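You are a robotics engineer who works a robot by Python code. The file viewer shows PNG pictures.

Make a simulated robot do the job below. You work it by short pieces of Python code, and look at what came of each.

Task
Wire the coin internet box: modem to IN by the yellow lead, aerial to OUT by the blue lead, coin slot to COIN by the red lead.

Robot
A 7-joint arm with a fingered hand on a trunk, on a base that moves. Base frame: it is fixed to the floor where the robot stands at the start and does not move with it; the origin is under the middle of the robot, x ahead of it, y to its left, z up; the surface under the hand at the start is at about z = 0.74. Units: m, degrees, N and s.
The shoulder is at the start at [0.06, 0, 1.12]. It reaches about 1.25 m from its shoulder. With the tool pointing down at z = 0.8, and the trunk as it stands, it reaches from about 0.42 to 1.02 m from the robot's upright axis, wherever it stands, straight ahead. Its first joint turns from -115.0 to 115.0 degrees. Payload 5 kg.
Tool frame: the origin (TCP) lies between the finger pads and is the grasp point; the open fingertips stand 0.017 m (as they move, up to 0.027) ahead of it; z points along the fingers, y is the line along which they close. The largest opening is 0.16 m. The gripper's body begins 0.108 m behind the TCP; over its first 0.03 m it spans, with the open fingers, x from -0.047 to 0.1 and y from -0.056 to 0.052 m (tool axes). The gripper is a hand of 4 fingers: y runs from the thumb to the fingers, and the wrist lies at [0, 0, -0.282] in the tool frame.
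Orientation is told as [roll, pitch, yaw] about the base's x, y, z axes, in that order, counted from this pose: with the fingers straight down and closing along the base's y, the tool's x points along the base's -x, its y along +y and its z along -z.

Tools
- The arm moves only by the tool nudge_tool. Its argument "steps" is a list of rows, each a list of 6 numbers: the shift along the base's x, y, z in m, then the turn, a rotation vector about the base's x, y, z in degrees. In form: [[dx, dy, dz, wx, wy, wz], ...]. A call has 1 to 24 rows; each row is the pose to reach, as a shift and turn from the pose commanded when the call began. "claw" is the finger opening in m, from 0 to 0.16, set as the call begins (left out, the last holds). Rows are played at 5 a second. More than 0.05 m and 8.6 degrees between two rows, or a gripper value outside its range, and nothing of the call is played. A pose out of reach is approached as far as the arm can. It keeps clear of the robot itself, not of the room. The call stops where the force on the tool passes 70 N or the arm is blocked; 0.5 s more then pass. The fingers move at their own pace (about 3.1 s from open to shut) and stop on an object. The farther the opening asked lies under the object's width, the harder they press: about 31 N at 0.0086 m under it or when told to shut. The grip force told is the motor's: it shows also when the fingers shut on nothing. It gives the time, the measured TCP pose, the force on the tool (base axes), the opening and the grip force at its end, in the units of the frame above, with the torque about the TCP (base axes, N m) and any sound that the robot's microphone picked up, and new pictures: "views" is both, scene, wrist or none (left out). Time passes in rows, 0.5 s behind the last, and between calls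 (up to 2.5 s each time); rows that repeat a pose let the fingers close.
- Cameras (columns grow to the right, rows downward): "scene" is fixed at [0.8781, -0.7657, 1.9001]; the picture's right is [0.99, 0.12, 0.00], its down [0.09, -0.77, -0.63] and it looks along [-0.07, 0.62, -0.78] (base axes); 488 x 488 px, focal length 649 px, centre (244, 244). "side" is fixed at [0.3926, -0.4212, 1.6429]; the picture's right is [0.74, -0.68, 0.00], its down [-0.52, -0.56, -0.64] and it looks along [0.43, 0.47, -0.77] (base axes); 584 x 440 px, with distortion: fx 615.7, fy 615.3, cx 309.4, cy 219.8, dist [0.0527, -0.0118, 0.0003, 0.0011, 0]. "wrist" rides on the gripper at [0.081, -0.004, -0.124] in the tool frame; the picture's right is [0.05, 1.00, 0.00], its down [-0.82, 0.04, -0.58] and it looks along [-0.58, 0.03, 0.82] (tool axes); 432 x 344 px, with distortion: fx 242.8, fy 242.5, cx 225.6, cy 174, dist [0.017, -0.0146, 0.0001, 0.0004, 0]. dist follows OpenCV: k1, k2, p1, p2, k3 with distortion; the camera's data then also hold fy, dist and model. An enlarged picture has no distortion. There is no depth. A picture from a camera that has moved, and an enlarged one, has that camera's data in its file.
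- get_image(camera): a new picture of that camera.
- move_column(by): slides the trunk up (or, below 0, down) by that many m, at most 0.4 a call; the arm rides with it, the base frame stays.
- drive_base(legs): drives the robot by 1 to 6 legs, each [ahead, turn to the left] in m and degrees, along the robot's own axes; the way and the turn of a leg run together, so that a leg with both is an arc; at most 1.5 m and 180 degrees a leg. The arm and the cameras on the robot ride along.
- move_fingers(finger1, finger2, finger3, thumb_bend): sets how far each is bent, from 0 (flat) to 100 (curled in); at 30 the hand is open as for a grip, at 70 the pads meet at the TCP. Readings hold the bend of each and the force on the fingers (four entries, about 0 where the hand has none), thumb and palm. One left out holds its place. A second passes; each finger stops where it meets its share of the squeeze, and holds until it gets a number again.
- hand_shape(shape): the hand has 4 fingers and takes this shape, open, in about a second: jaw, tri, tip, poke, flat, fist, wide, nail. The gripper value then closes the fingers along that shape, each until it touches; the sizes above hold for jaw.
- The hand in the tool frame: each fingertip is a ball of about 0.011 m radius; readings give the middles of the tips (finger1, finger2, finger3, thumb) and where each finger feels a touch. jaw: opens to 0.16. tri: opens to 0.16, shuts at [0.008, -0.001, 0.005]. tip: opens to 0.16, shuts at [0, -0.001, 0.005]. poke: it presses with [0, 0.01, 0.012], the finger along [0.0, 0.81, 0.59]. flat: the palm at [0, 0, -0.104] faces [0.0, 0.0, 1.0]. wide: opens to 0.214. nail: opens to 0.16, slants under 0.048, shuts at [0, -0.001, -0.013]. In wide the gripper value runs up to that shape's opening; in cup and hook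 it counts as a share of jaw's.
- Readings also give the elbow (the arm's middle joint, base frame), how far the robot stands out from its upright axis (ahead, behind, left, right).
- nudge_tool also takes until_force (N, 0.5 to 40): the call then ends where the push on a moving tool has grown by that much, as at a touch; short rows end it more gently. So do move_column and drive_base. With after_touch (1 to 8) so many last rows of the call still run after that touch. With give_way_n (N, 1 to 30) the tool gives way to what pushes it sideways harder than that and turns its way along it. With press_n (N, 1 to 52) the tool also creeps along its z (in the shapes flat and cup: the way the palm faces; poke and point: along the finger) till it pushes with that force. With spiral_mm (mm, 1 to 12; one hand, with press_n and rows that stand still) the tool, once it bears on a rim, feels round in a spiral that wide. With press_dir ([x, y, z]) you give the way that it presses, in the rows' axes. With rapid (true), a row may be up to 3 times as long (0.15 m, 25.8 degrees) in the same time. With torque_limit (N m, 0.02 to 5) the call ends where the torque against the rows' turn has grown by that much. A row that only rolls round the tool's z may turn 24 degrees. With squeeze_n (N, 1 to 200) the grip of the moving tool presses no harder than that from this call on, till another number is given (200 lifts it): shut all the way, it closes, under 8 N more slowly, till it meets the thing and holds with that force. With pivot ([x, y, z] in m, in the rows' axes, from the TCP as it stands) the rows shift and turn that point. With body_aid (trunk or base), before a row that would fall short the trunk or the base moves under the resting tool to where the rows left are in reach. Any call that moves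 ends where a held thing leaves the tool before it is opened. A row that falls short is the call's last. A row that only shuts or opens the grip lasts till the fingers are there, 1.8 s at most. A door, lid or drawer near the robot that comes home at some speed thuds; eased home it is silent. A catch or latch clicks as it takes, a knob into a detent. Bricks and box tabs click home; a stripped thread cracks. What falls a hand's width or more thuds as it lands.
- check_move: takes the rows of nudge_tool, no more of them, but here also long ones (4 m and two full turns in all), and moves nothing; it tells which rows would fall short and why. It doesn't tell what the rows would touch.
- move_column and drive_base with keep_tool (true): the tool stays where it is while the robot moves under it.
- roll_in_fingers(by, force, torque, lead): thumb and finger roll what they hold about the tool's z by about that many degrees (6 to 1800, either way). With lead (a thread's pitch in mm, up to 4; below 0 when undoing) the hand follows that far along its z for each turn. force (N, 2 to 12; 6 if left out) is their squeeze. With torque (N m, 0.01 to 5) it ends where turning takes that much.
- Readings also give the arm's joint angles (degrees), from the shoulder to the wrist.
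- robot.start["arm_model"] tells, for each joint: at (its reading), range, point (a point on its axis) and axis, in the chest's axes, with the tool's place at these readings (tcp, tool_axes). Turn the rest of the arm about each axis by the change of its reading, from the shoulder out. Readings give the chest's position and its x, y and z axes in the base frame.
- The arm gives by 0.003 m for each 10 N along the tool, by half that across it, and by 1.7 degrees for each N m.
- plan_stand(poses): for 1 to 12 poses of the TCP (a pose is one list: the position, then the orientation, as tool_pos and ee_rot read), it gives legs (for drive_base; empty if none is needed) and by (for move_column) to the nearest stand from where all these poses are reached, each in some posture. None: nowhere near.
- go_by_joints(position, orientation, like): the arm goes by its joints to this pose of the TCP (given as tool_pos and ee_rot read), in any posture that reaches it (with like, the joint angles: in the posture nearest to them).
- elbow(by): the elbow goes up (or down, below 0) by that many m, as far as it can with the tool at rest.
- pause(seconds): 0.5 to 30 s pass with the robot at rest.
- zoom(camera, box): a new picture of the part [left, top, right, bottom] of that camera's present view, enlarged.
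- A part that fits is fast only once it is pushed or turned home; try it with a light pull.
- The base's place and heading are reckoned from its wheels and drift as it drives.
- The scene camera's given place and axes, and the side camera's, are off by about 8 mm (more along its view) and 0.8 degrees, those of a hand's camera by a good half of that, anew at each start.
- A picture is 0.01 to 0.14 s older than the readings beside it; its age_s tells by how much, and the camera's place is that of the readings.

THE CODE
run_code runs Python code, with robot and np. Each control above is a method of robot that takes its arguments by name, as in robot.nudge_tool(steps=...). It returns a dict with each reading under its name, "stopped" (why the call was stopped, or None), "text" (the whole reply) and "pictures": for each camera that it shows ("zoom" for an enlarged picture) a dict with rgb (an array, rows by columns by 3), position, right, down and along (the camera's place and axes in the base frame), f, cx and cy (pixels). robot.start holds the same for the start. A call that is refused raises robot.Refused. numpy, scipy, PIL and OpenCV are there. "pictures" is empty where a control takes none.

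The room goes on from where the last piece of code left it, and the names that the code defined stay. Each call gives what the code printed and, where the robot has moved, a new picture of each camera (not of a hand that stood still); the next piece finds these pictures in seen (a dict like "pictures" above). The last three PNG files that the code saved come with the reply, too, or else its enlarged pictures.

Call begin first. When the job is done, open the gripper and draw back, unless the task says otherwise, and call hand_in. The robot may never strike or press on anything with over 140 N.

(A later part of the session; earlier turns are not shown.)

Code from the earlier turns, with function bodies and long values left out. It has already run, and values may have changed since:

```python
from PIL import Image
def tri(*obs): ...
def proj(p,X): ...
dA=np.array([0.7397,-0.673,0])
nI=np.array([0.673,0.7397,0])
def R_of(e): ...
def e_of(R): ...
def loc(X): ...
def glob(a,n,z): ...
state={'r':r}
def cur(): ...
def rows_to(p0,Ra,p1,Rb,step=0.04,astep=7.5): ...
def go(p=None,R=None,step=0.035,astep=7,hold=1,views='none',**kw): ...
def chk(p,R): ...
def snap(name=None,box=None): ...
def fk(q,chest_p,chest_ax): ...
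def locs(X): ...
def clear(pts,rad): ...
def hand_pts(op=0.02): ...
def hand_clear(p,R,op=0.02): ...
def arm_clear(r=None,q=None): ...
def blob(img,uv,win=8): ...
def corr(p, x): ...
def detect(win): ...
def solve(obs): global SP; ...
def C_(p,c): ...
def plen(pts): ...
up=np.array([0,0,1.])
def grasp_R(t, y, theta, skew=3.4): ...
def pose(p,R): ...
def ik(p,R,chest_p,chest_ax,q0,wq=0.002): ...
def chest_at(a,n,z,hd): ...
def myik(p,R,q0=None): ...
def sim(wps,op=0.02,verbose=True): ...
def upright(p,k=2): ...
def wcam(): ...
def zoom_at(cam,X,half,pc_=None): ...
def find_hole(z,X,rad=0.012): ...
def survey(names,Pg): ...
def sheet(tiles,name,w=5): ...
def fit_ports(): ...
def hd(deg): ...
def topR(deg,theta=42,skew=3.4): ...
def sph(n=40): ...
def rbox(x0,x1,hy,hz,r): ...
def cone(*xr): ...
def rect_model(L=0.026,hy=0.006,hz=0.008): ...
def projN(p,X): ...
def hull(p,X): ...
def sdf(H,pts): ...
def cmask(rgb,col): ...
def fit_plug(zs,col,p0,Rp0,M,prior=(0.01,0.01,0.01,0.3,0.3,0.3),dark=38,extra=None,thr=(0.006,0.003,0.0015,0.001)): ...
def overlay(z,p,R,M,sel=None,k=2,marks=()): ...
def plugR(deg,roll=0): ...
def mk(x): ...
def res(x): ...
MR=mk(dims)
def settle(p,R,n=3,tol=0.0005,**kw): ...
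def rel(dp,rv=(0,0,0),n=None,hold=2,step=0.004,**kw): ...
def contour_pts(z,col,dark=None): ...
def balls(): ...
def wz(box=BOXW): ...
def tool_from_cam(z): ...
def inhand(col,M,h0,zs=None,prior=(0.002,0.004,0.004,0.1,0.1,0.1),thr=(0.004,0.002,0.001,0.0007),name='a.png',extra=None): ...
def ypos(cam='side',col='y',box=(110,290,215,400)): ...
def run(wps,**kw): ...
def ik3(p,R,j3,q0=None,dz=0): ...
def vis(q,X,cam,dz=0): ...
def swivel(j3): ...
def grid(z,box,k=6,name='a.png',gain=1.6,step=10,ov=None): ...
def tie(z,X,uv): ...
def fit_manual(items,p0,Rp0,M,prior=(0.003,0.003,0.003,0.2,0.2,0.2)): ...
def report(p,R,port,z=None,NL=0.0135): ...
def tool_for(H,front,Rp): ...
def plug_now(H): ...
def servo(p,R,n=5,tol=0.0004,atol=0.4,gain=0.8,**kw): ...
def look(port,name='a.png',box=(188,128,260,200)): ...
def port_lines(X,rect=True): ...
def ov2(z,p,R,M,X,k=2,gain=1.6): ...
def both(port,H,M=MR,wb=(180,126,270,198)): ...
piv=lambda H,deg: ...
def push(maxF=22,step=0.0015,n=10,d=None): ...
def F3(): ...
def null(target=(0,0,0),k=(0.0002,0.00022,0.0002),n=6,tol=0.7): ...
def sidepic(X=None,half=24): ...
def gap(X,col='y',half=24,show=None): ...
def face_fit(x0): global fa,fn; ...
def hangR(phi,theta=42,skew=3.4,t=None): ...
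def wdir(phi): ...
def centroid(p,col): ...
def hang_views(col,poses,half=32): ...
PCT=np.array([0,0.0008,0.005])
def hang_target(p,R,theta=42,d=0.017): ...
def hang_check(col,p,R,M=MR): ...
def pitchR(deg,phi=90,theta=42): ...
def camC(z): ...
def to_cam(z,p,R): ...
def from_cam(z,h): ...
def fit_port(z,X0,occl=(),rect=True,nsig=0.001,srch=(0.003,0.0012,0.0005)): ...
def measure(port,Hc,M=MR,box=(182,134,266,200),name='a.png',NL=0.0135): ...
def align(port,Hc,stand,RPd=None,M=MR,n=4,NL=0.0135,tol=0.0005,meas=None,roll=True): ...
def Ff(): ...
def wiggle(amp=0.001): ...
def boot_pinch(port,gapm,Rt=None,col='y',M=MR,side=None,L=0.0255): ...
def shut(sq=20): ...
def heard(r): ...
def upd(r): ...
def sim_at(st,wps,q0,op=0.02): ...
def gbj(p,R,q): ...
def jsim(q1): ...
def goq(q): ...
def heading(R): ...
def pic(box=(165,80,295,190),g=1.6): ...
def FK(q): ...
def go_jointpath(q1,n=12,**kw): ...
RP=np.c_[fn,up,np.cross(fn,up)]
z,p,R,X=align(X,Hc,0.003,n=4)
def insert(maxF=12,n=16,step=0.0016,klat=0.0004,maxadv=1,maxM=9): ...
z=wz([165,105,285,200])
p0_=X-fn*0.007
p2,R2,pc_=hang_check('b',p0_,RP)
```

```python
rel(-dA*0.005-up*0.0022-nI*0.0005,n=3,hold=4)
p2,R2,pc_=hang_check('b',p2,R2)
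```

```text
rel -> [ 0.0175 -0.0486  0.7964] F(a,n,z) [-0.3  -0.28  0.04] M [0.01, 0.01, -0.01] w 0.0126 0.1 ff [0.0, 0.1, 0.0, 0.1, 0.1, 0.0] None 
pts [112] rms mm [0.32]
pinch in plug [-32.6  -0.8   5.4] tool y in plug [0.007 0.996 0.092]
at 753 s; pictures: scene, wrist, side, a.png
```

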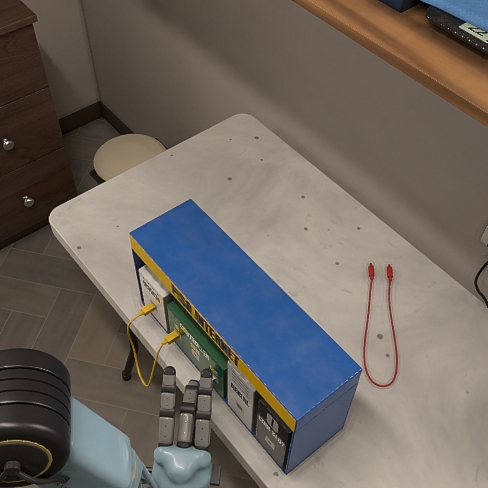

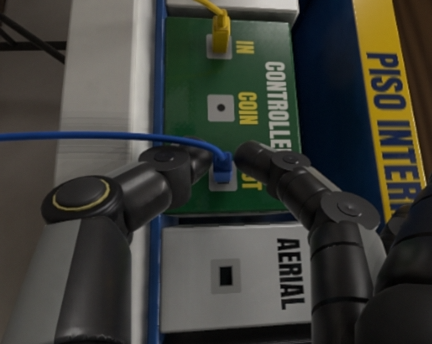

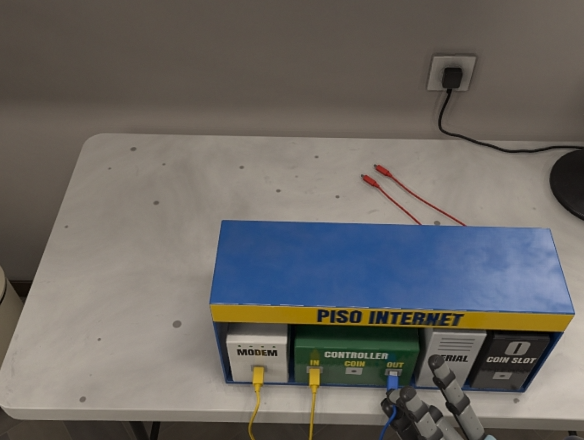

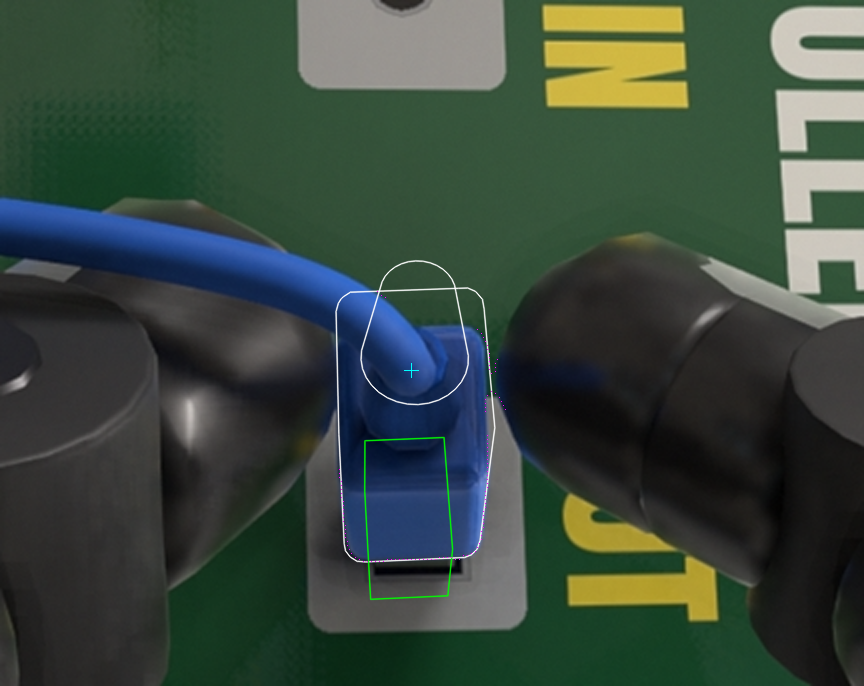

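```python
rel(dA*0.0008,n=1,hold=2)
shut()
print(F3())
null(target=(0,-0.5,0),n=3)
insert(12.5,n=14,maxadv=0.013)
Image.fromarray(sidepic(X+dA*0.013+nI*0.002)).save('b.png')
z=wz([165,105,285,200]); Image.fromarray(z['rgb']).save('a.png')
```

```text
rel -> [ 0.0175 -0.0486  0.7964] F(a,n,z) [-0.07 -0.04  0.32] M [-0.02, -0.03, 0.03] w 0.0126 0.1 ff [0.1, 0.0, 0.1, 0.1, 0.0, 0.1] None 
rel -> [ 0.0188 -0.0489  0.7956] F(a,n,z) [-0.43 -1.51  0.1 ] M [0.01, 0.0, 0.0] w 0.0 20.0 ff [0.1, 7.6, 0.1, 0.0, 9.5, 0.0] None 
[None, [-0.0007, 0.0027, 0.0081], None, [-0.0004, -0.0027, 0.0075]]
[0.0, 70.0, 0.0, 70.0] [0.0, 7.7, 0.1, 0.1, 9.5, 0.0]
[-0.5286 -1.9006 -0.15  ]
rel -> [ 0.0189 -0.049   0.7956] F(a,n,z) [-0.55 -1.36 -0.15] M [-0.06, -0.01, -0.02] w 0.129 8.3 ff [0.0, 7.6, 0.0, 0.0, 9.1, 0.0] None 
rel -> [ 0.0189 -0.049   0.7956] F(a,n,z) [-0.46 -0.97 -0.1 ] M [-0.02, 0.01, 0.01] w 0.129 8.3 ff [0.0, 7.4, 0.1, 0.0, 9.1, 0.0] None 
0 adv 0.4 [ 0.0188 -0.0486  0.7955] [-0.4 -3.8  0.4] [0.0, -0.04, -0.02] [0.1, 8.2, 0.0, 0.1, 9.5, 0.0] 
1 adv 1.0 [ 0.0181 -0.0479  0.7954] [-0.7 -8.1  0.6] [0.02, -0.02, 0.03] [0.1, 9.2, 0.0, 0.0, 10.6, 0.1] 
2 adv 1.9 [ 0.0177 -0.0471  0.7958] [ -0.1 -10.1   0.7] [0.0, -0.04, 0.04] [0.1, 10.2, 0.0, 0.0, 11.0, 0.0] 
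3 adv 2.1 [ 0.0185 -0.0468  0.7963] [ -1.1 -10.5   0.4] [0.02, 0.02, 0.05] [0.0, 9.9, 0.0, 0.0, 11.1, 0.0] 
4 adv 2.2 [ 0.0178 -0.0468  0.7968] [ -0.4 -10.9  -0.2] [0.0, -0.01, 0.03] [0.0, 9.6, 0.0, 0.0, 11.4, 0.0] 
5 adv 2.5 [ 0.0178 -0.0464  0.7966] [ -1.  -12.4   0.4] [0.02, -0.01, 0.06] [0.0, 10.2, 0.0, 0.0, 11.5, 0.0]
at 773 s; pictures: scene, wrist, side, b.png, a.png
```

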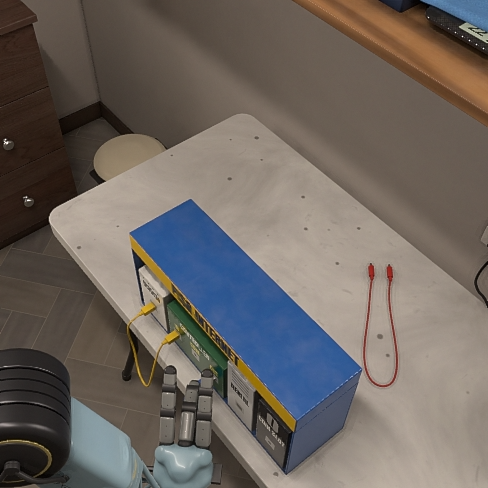

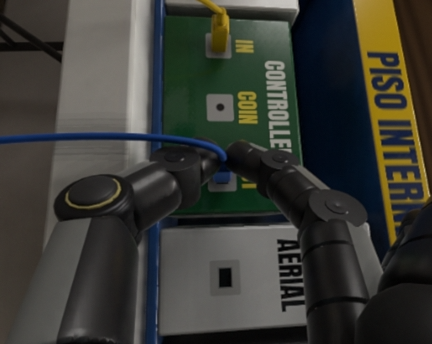

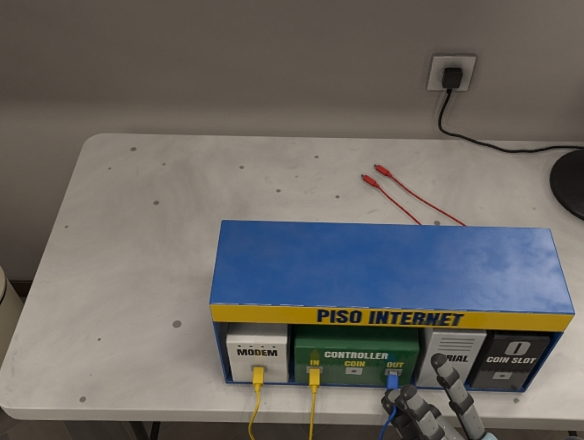

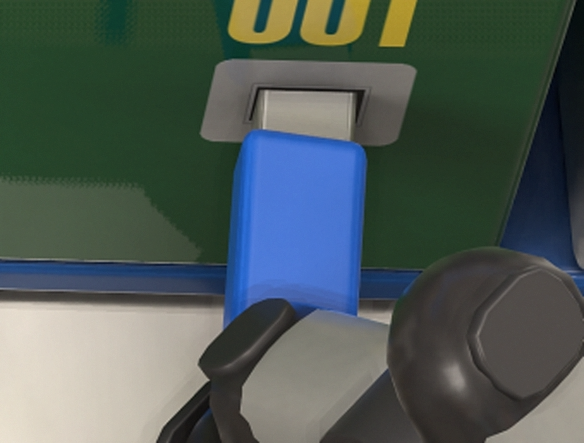

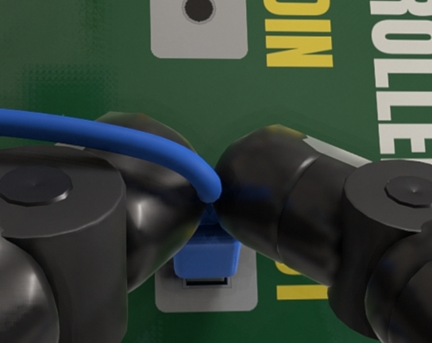

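```python
rel(-fn*0.0022,n=2,hold=3)
rel(up*0.0018,n=2,hold=3)
rel(up*0.0018+fa*0.0008,n=2,hold=3)
Image.fromarray(sidepic(X+dA*0.013+nI*0.002)).save('b.png')
z=wz([165,105,285,200]); Image.fromarray(z['rgb']).save('a.png')
```

```text
rel -> [ 0.0179 -0.0469  0.7965] F(a,n,z) [-0.03 -5.92  0.54] M [0.0, 0.02, 0.02] w 0.1282 9.9 ff [0.0, 9.3, 0.1, 0.0, 10.3, 0.0] None 
rel -> [ 0.0179 -0.0473  0.7978] F(a,n,z) [-0.96 -7.09 -0.59] M [0.05, 0.01, 0.04] w 0.1281 10.1 ff [0.1, 8.7, 0.2, 0.0, 11.2, 0.0] None 
rel -> [ 0.0189 -0.0468  0.7985] F(a,n,z) [-0.92 -7.1  -0.75] M [-0.03, 0.01, 0.04] w 0.1281 10.2 ff [0.0, 8.6, 0.0, 0.1, 11.5, 0.1] None
at 777 s; pictures: scene, wrist, side, b.png, a.png
```

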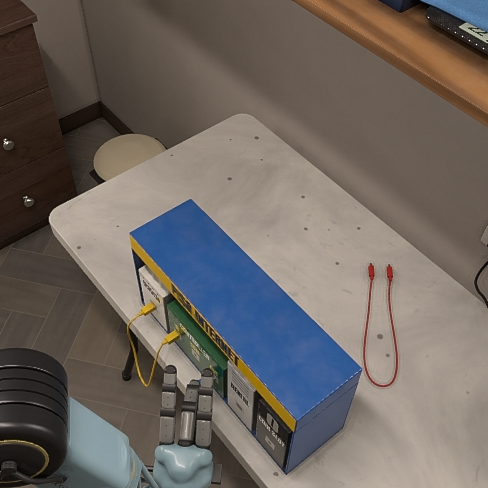

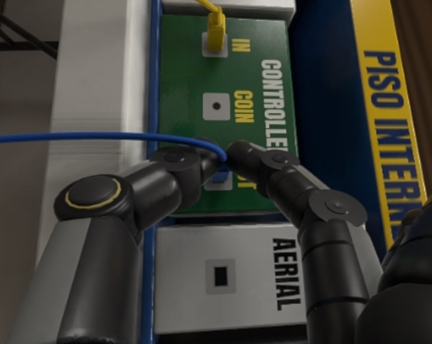

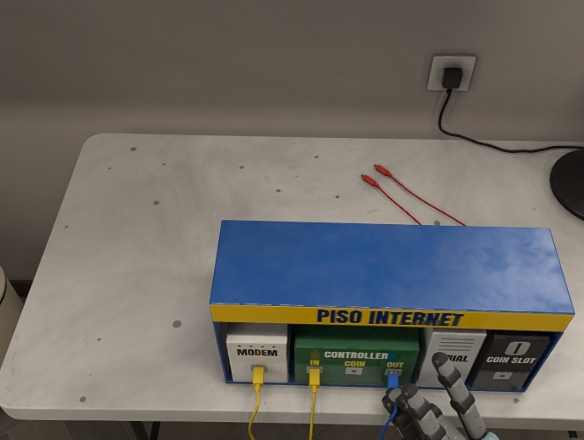

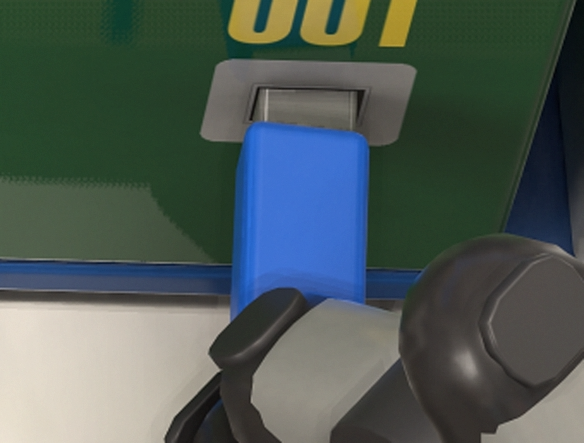

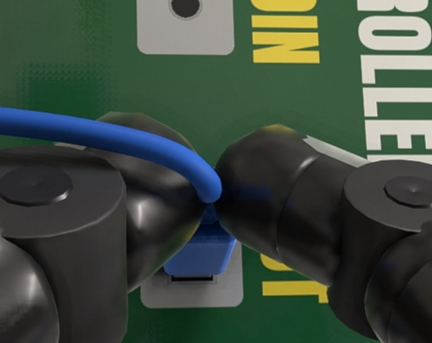

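```python
insert(12.5,n=8,maxadv=0.010,klat=0.0001)
Image.fromarray(sidepic(X+dA*0.013+nI*0.002)).save('b.png')
z=wz([165,105,285,200]); Image.fromarray(z['rgb']).save('a.png')
```

```text
0 adv 0.3 [ 0.0188 -0.0465  0.799 ] [-0.9 -8.4 -0.7] [-0.02, 0.0, 0.02] [0.1, 8.7, 0.1, 0.1, 11.8, 0.0] 
1 adv 0.8 [ 0.0192 -0.0459  0.7992] [ -0.6 -11.7  -0.3] [0.01, 0.03, 0.03] [0.1, 9.6, 0.0, 0.0, 12.3, 0.0] 
2 adv 1.0 [ 0.0192 -0.0458  0.7992] [ -0.8 -11.7  -0.7] [-0.04, -0.01, 0.04] [0.1, 9.7, 0.1, 0.0, 12.4, 0.0] 
3 adv 1.0 [ 0.0192 -0.0458  0.7992] [ -0.6 -11.6  -0.8] [-0.03, 0.01, 0.07] [0.1, 9.7, 0.0, 0.1, 12.4, 0.1] 
4 adv 1.2 [ 0.0193 -0.0456  0.7988] [ -0.3 -12.6  -0.4] [-0.01, 0.0, 0.05] [0.0, 9.8, 0.0, 0.1, 12.3, 0.0]
at 784 s; pictures: scene, wrist, side, b.png, a.png
```

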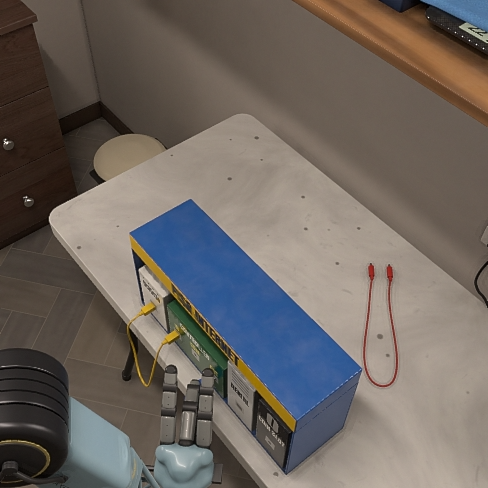

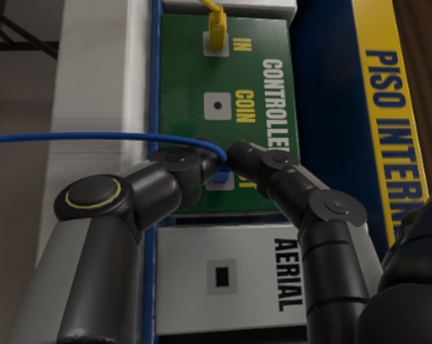

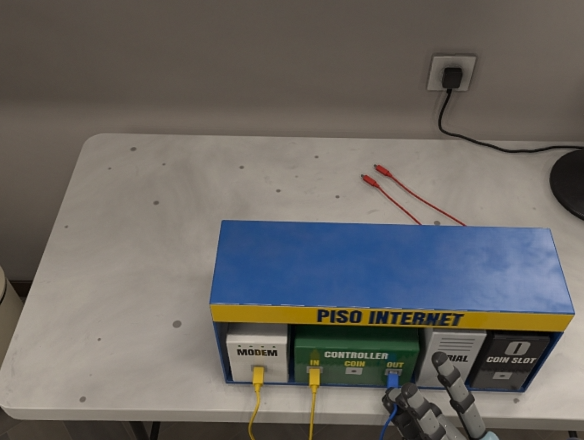

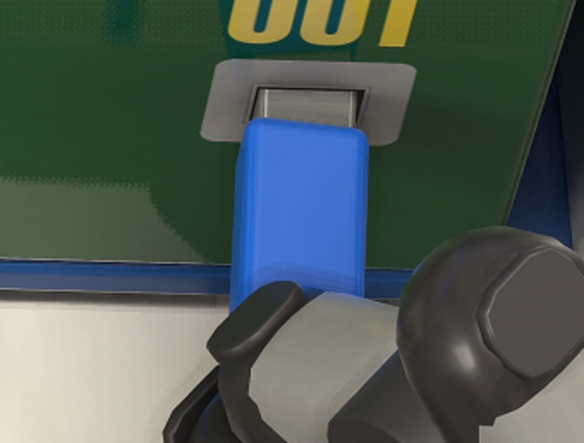

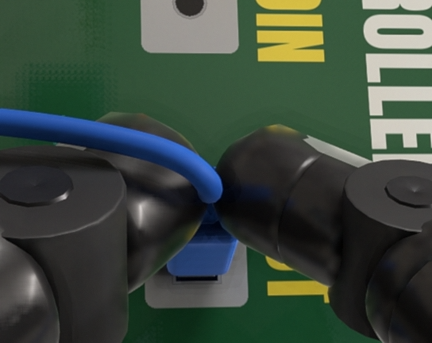

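```python
rel(-up*0.001,n=1,hold=3)
wiggle()
insert(13,n=4,maxadv=0.008,klat=0.0002)
Image.fromarray(sidepic(X+dA*0.013+nI*0.002)).save('b.png')
z=wz([165,105,285,200]); Image.fromarray(z['rgb']).save('a.png')
```

```text
rel -> [ 0.0183 -0.0455  0.7993] F(a,n,z) [ -0.16 -13.18  -0.55] M [-0.02, -0.02, 0.05] w 0.1283 11.2 ff [0.0, 10.2, 0.0, 0.0, 12.4, 0.1] None 
wiggle [ 0.0184 -0.0452  0.7993] [ -0.5 -13.6  -0.6]
at 788 s; pictures: scene, wrist, side, b.png, a.png
```

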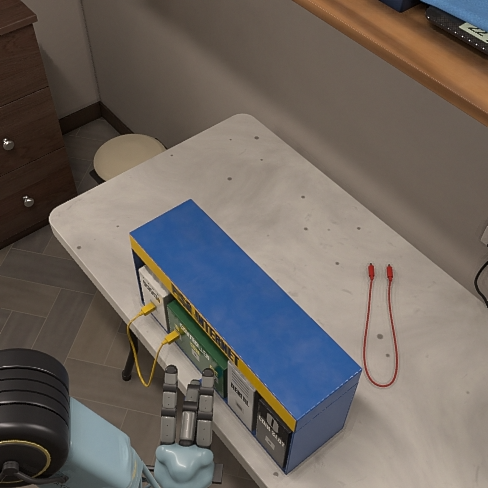

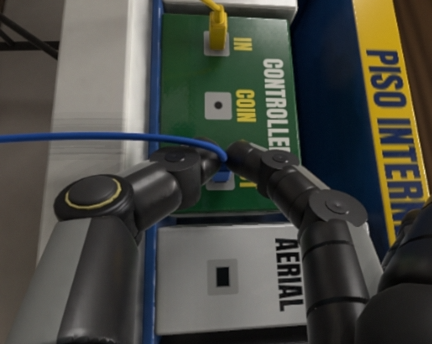

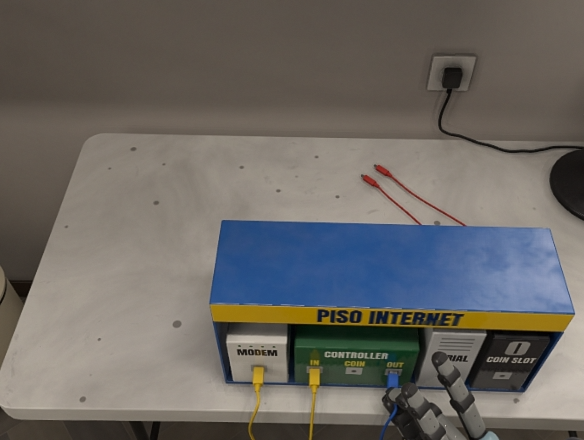

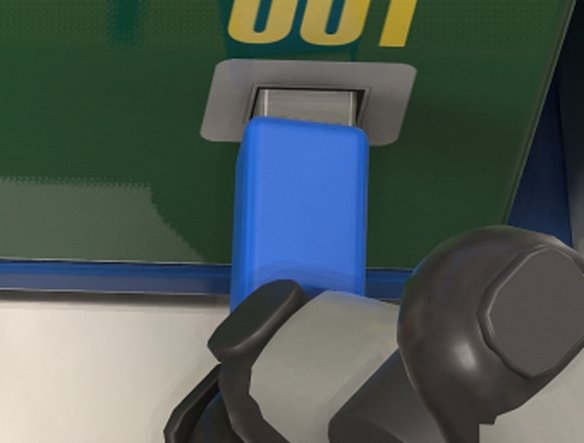

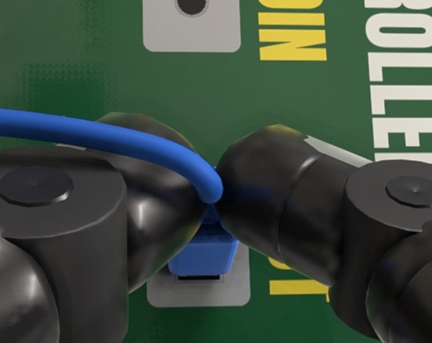

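```python
rel(-up*0.002,n=3,hold=4)
wiggle(0.0015)
Image.fromarray(sidepic(X+dA*0.013+nI*0.002)).save('b.png')
z=wz([165,105,285,200]); Image.fromarray(z['rgb']).save('a.png')
```

```text
rel -> [ 0.0187 -0.0458  0.7977] F(a,n,z) [  0.83 -10.86   2.07] M [0.02, -0.01, 0.08] w 0.1281 10.8 ff [0.0, 11.0, 0.0, 0.0, 11.1, 0.0] None 
wiggle [ 0.0187 -0.0458  0.7974] [ 1.9 -8.2  1.7]
at 792 s; pictures: scene, wrist, side, b.png, a.png
```

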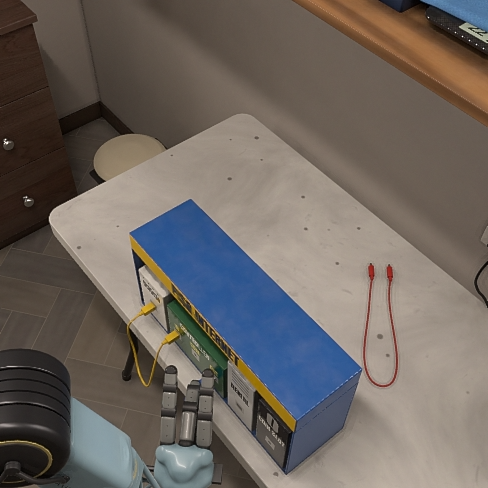

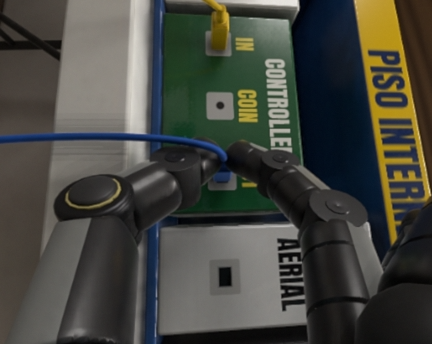

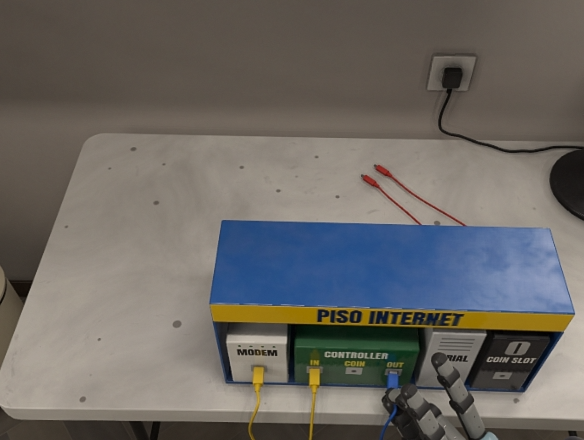

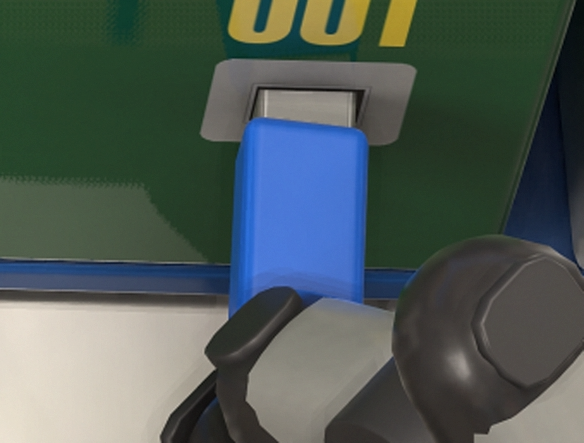

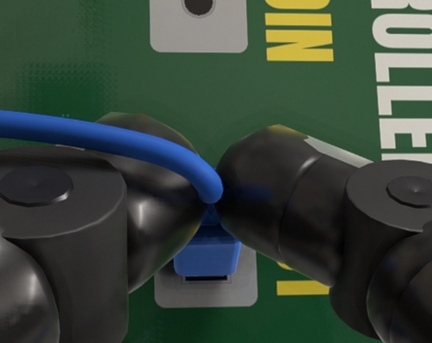

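```python
insert(13.5,n=8,maxadv=0.008,klat=0.0003)
Image.fromarray(sidepic(X+dA*0.013+nI*0.002)).save('b.png')
z=wz([165,105,285,200]); Image.fromarray(z['rgb']).save('a.png')
```

```text
0 adv 0.3 [ 0.0189 -0.0455  0.7975] [  0.2 -12.2   0.6] [0.0, -0.02, 0.03] [0.1, 11.5, 0.1, 0.0, 12.1, 0.1] 
1 adv 0.1 [ 0.0191 -0.0458  0.7968] [ -0.6 -12.7   1.2] [0.03, -0.06, 0.1] [0.0, 12.1, 0.1, 0.0, 12.6, 0.0] 
2 adv 1.1 [ 0.0184 -0.0448  0.7981] [ -0.7 -13.1   0.2] [-0.01, -0.01, 0.07] [0.0, 11.6, 0.0, 0.1, 13.7, 0.1]
at 796 s; pictures: scene, wrist, side, b.png, a.png
```

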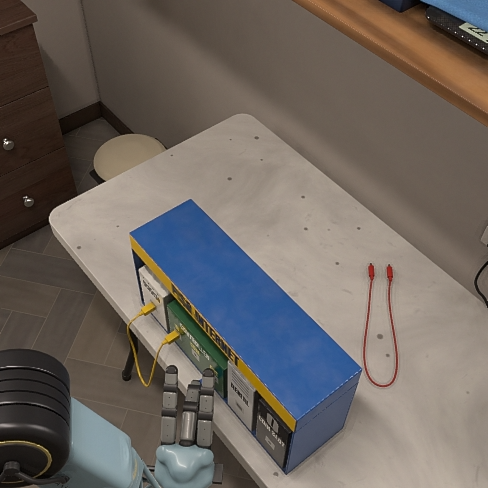

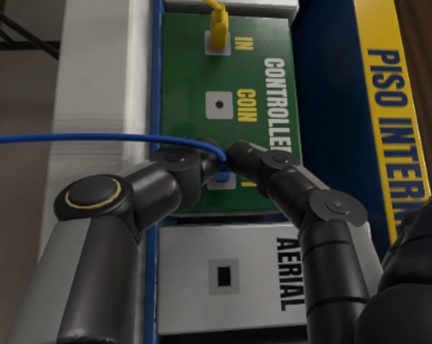

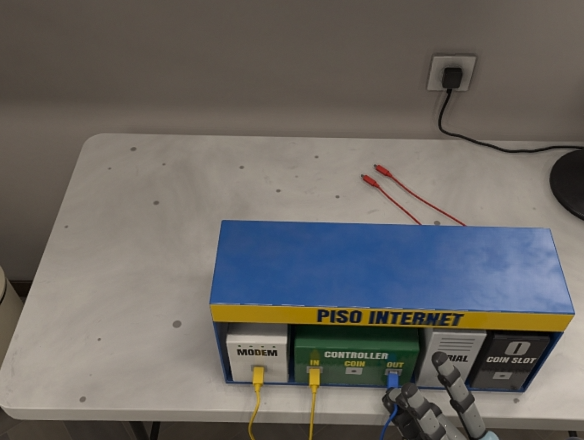

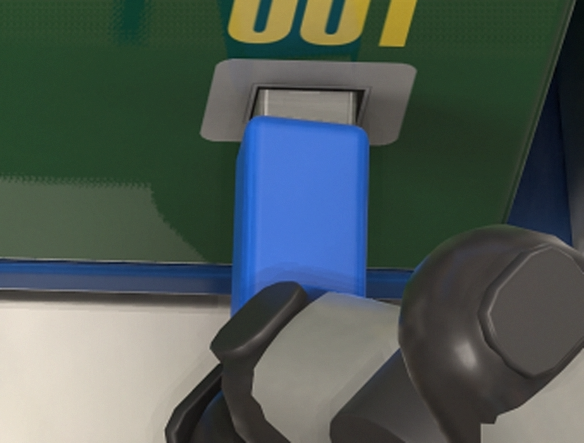

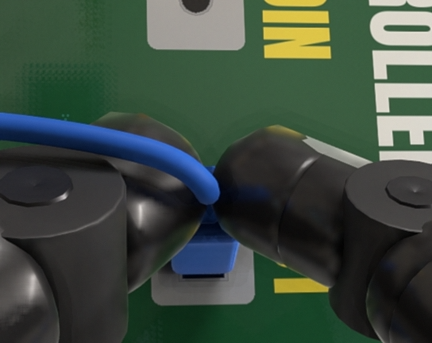

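```python
insert(15,n=5,maxadv=0.008,klat=0.0003)
wiggle()
Image.fromarray(sidepic(X+dA*0.013+nI*0.002)).save('b.png')
z=wz([165,105,285,200]); Image.fromarray(z['rgb']).save('a.png')
```

```text
0 adv 0.3 [ 0.0183 -0.0445  0.7981] [  0.3 -14.6  -0.1] [0.0, -0.02, 0.05] [0.1, 12.8, 0.0, 0.1, 14.3, 0.0] 
wiggle [ 0.0184 -0.0441  0.7982] [ -0.1 -14.8  -0.3]
at 800 s; pictures: scene, wrist, side, b.png, a.png
```

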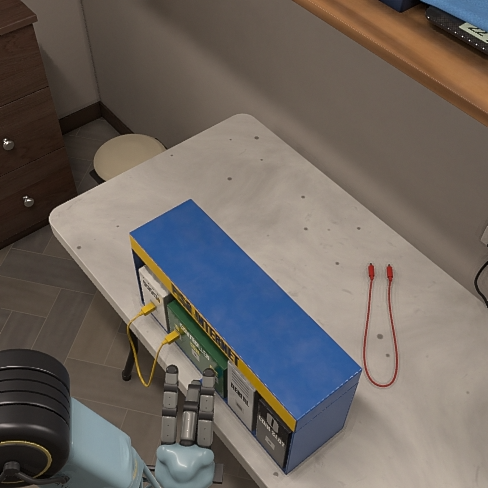

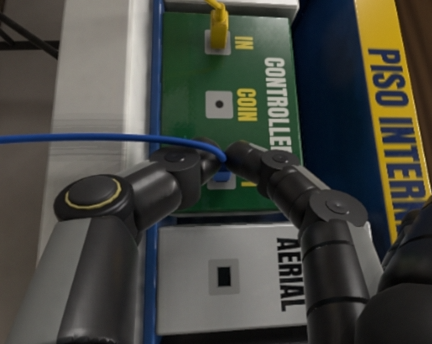

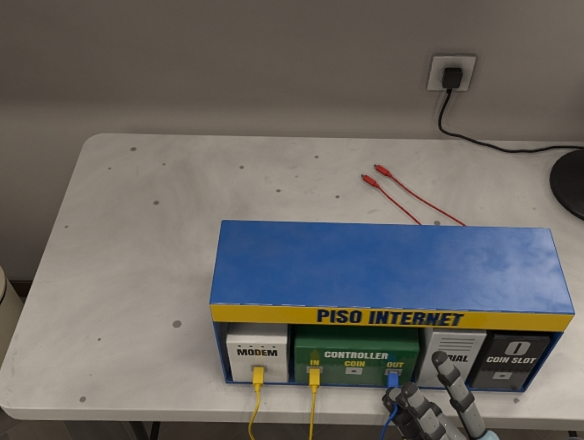

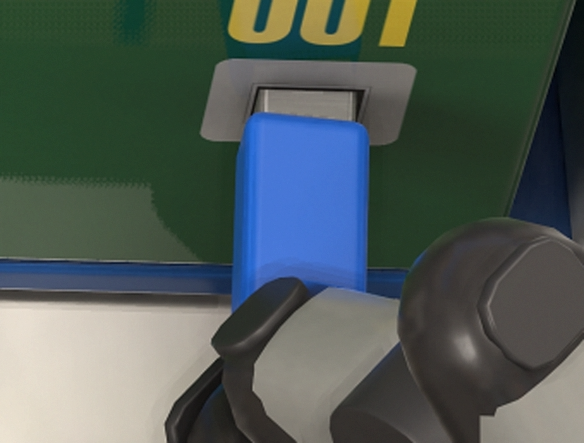

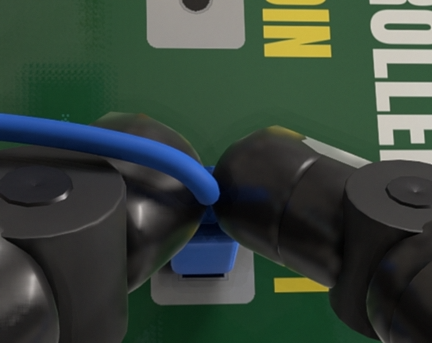

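```python
insert(17,n=4,maxadv=0.006,klat=0.0003)
wiggle()
Image.fromarray(sidepic(X+dA*0.013+nI*0.002)).save('b.png')
z=wz([165,105,285,200]); Image.fromarray(z['rgb']).save('a.png')
```

```text
0 adv 0.5 [ 0.0192 -0.0435  0.7975] [  0.8 -14.8   0.6] [0.01, 0.06, 0.07] [0.0, 13.4, 0.1, 0.0, 15.1, 0.0] 
1 adv 0.9 [ 0.0195 -0.0431  0.7973] [ -0.4 -16.6   0.8] [0.06, -0.01, 0.05] [0.1, 14.2, 0.0, 0.0, 15.1, 0.0] 
wiggle [ 0.0194 -0.0433  0.7979] [  0.5 -14.9   0.4]
at 806 s; pictures: scene, wrist, side, b.png, a.png
```

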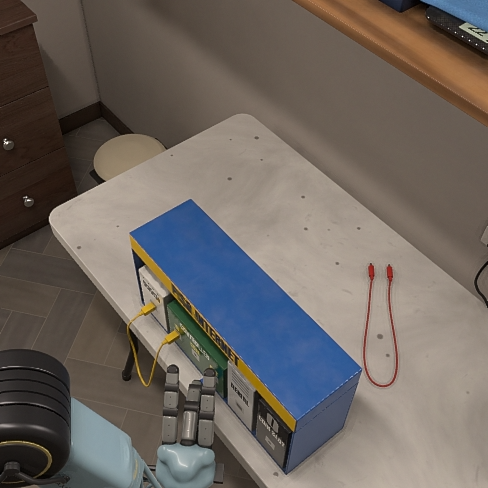

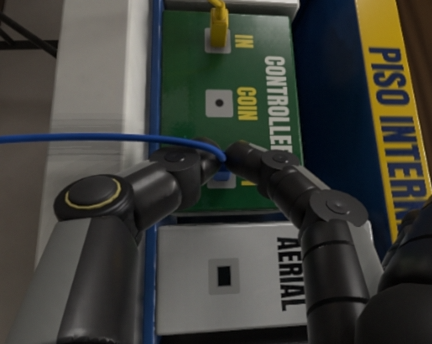

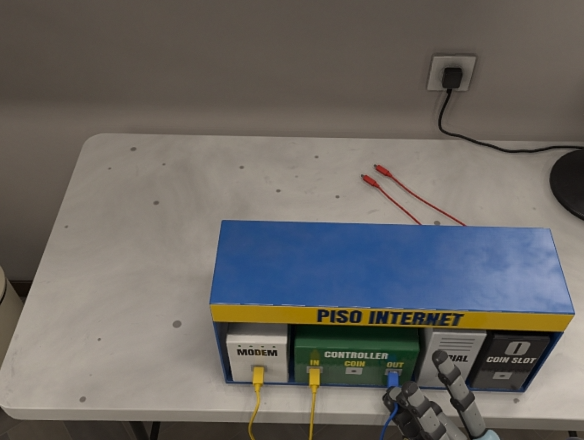

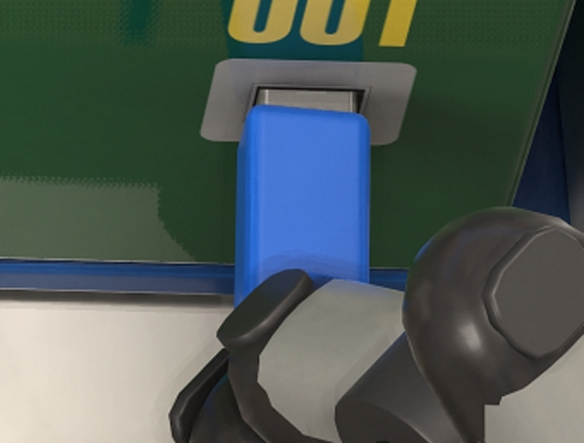

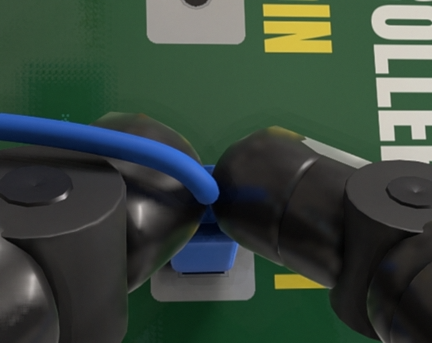

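```python
for k in range(3):
    insert(17,n=4,maxadv=0.006,klat=0.0003)
    wiggle()
    if state['r']['tool_pos']@fn if False else False: pass
Image.fromarray(sidepic(X+dA*0.013+nI*0.002)).save('b.png')
z=wz([165,105,285,200]); Image.fromarray(z['rgb']).save('a.png')
```

```text
0 adv 0.0 [ 0.0194 -0.0433  0.7979] [  0.7 -14.9   0.3] [-0.01, 0.01, 0.12] [0.0, 14.4, 0.0, 0.1, 15.7, 0.1] 
   *** ['heard: snap']
1 adv 1.9 [ 0.0209 -0.0414  0.7978] [  0.2 -12.7  -0.1] [-0.01, 0.02, 0.04] [0.0, 13.7, 0.0, 0.0, 15.1, 0.1] 
2 adv 2.2 [ 0.0211 -0.0411  0.7975] [  0.4 -14.7   1.1] [-0.03, 0.02, 0.07] [0.0, 14.5, 0.1, 0.1, 15.2, 0.1] 
3 adv 2.2 [ 0.0211 -0.0411  0.7975] [  0.2 -14.8   0.7] [-0.03, 0.0, 0.06] [0.1, 14.5, 0.0, 0.1, 15.3, 0.0] 
wiggle [ 0.0206 -0.0399  0.7974] [  1.9 -16.7   2.3]
0 adv -0.8 [ 0.0204 -0.0408  0.8003] [  0.9 -15.6   0.1] [-0.02, 0.04, 0.09] [0.0, 14.9, 0.0, 0.1, 16.3, 0.0] 
1 adv -0.8 [ 0.0204 -0.0408  0.8003] [  1.  -15.6   0.2] [-0.04, -0.01, 0.06] [0.0, 15.2, 0.0, 0.1, 16.5, 0.0] 
2 adv -0.5 [ 0.0208 -0.0404  0.8008] [  0.6 -19.   -0.3] [0.0, 0.04, 0.1] [0.1, 16.4, 0.0, 0.0, 18.2, 0.0] 
wiggle [ 0.0214 -0.0396  0.7991] [  2.6 -19.1   0. ]
0 adv -0.2 [ 0.022  -0.0398  0.799 ] [  1.  -16.2   1. ] [0.01, -0.02, 0.07] [0.0, 17.6, 0.0, 0.0, 17.5, 0.0] 
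1 adv 0.4 [ 0.0213 -0.0392  0.7988] [  0.8 -16.    1.3] [0.0, -0.01, 0.09] [0.0, 17.8, 0.1, 0.1, 17.6, 0.0] 
2 adv 0.5 [ 0.0215 -0.0391  0.7993] [  0.6 -15.9  -0.1] [-0.01, 0.0, 0.05] [0.0, 17.0, 0.1, 0.1, 18.6, 0.0] 
3 adv 0.5 [ 0.0215 -0.0391  0.7993] [  0.8 -15.7  -0.3] [-0.07, 0.0, 0.1] [0.0, 17.4, 0.0, 0.0, 18.5, 0.1] 
wiggle [ 0.0216 -0.0385  0.7989] [  1.  -17.7   0.6]
at 829 s; pictures: scene, wrist, side, b.png, a.png
```

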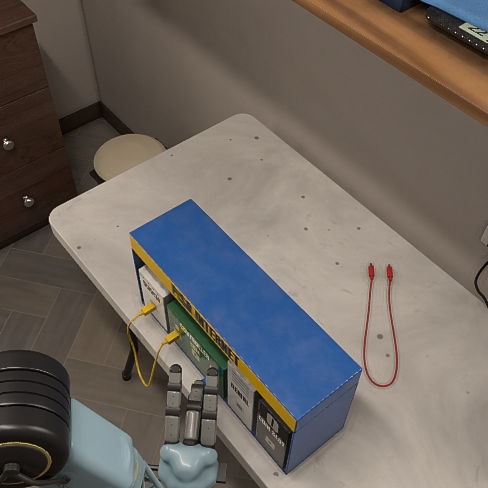

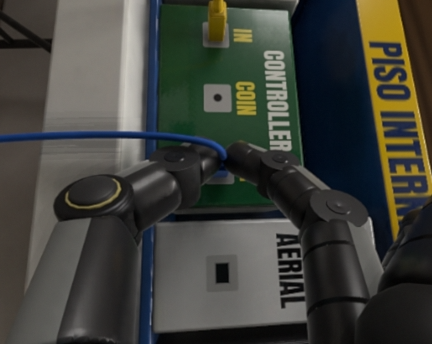

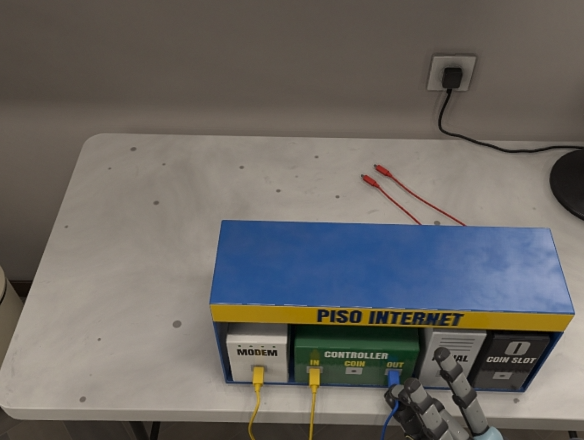

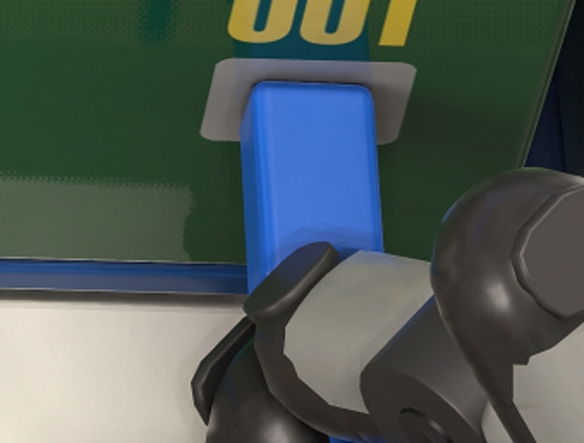

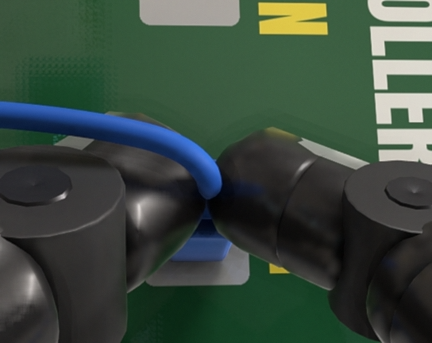

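```python
rel(-fn*0.003-fa*0.001,n=3,hold=3)
null(target=(0,-1.0,0),n=5)
rel([0,0,0],n=1,hold=6,claw=0.02)
rel(dA*0.05-nI*0.035,step=0.005,hold=3)
Image.fromarray(sidepic(X+dA*0.013+nI*0.002)).save('b.png')
z=wz([150,60,300,180]); Image.fromarray(z['rgb']).save('a.png')
```

```text
rel -> [ 0.0214 -0.039   0.7987] F(a,n,z) [ 1.88 -9.91  0.76] M [-0.02, 0.03, 0.07] w 0.1288 16.9 ff [0.0, 17.4, 0.0, 0.0, 17.1, 0.0] None 
rel -> [ 0.0234 -0.0395  0.7998] F(a,n,z) [ 1.92 -5.5  -0.64] M [-0.04, 0.02, 0.01] w 0.1289 16.2 ff [0.0, 15.7, 0.0, 0.0, 16.8, 0.1] None 
rel -> [ 0.0233 -0.0396  0.7995] F(a,n,z) [ 2.2  -4.23  0.33] M [-0.03, 0.01, 0.04] w 0.1289 16.4 ff [0.1, 16.2, 0.0, 0.0, 16.2, 0.0] None 
rel -> [ 0.0235 -0.0398  0.7998] F(a,n,z) [ 1.23 -2.78 -0.8 ] M [-0.03, 0.03, 0.02] w 0.129 15.5 ff [0.0, 15.1, 0.0, 0.0, 16.2, 0.0] None 
rel -> [ 0.0228 -0.0409  0.8005] F(a,n,z) [ 1.32  2.04 -0.34] M [-0.01, 0.02, -0.01] w 0.1289 14.9 ff [0.0, 14.4, 0.0, 0.0, 15.0, 0.0] None 
rel -> [ 0.0229 -0.0407  0.8003] F(a,n,z) [0.75 0.14 0.11] M [-0.04, 0.02, -0.01] w 0.1289 14.5 ff [0.1, 14.7, 0.0, 0.1, 14.9, 0.0] None 
rel -> [ 0.0228 -0.0408  0.8003] F(a,n,z) [-0.06 -0.35  0.02] M [0.02, 0.01, -0.01] w 0.0195 0.0 ff [0.0, 0.1, 0.0, 0.0, 0.0, 0.0] None 
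rel -> [ 0.0724 -0.0758  0.7993] F(a,n,z) [ 0.05 -0.31 -0.07] M [0.01, 0.01, 0.02] w 0.0195 0.1 ff [0.0, 0.0, 0.0, 0.0, 0.0, 0.0] None
at 842 s; pictures: scene, wrist, side, b.png, a.png
```

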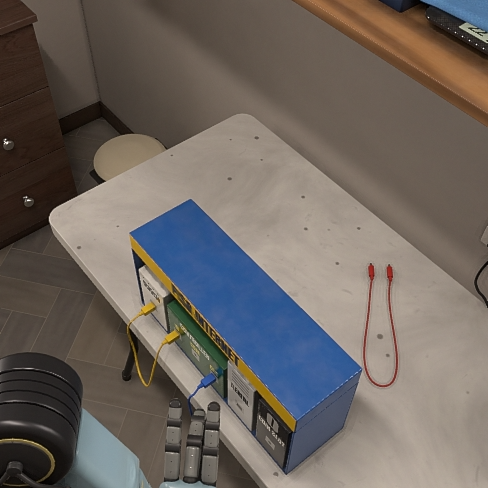

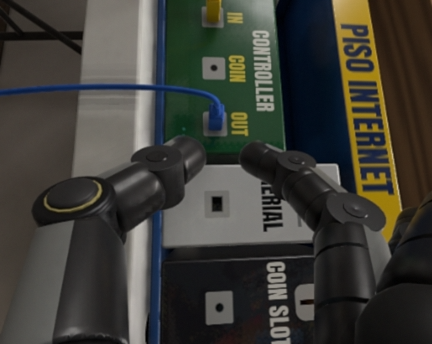

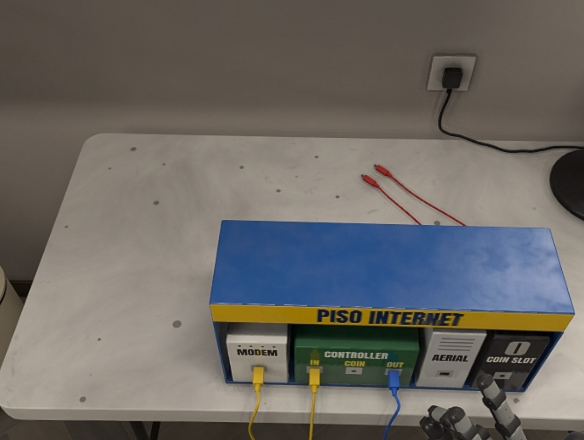

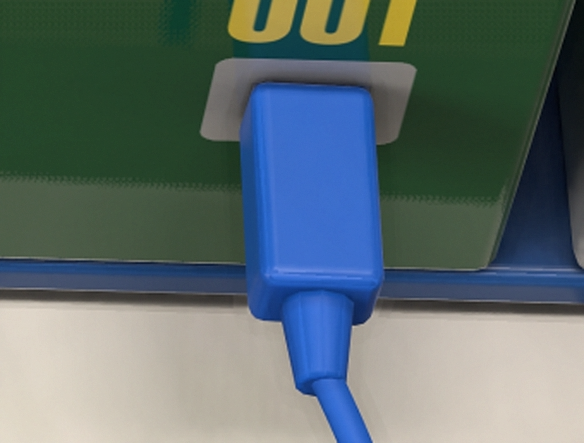

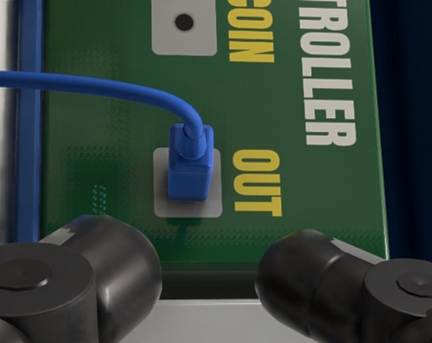

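```python
zs_=C_(zoom_at('side',X+dA*0.013+nI*0.002-nI*0.015,24),'side')
zw_=wz([195,95,245,140])
Xs=X+dA*0.016+nI*0.006
pS,RS,sel=fit_plug([zs_],'b',Xs,RP,MR,prior=(0.01,0.01,0.01,0.05,0.3,0.05))
t=RS[:,0]; print('side fit',loc(pS),'yaw',np.degrees(np.arctan2(t@fa,t@fn)),'pitch',np.degrees(np.arcsin(t[2])))
Image.fromarray(overlay(zs_,pS,RS,MR,sel[0])).save('a.png')
pW,RW,sel=fit_plug([zw_],'b',X,RP,MR,prior=(0.003,0.003,0.003,0.1,0.3,0.3))
t=RW[:,0]; print('wrist fit',loc(pW),'yaw',np.degrees(np.arctan2(t@fa,t@fn)),'pitch',np.degrees(np.arcsin(t[2])))
Image.fromarray(overlay(zw_,pW,RW,MR,sel[0])).save('b.png')
```

```text
pts [190] rms mm [0.35]
side fit [0.0327 0.0041 0.8097] yaw 2.2241269529353627 pitch 24.427602035944744
pts [265] rms mm [0.1]
wrist fit [ 0.0205 -0.0056  0.8009] yaw -0.21247863074359621 pitch 0.7057134219572003
at 842 s; pictures: a.png, b.png
```

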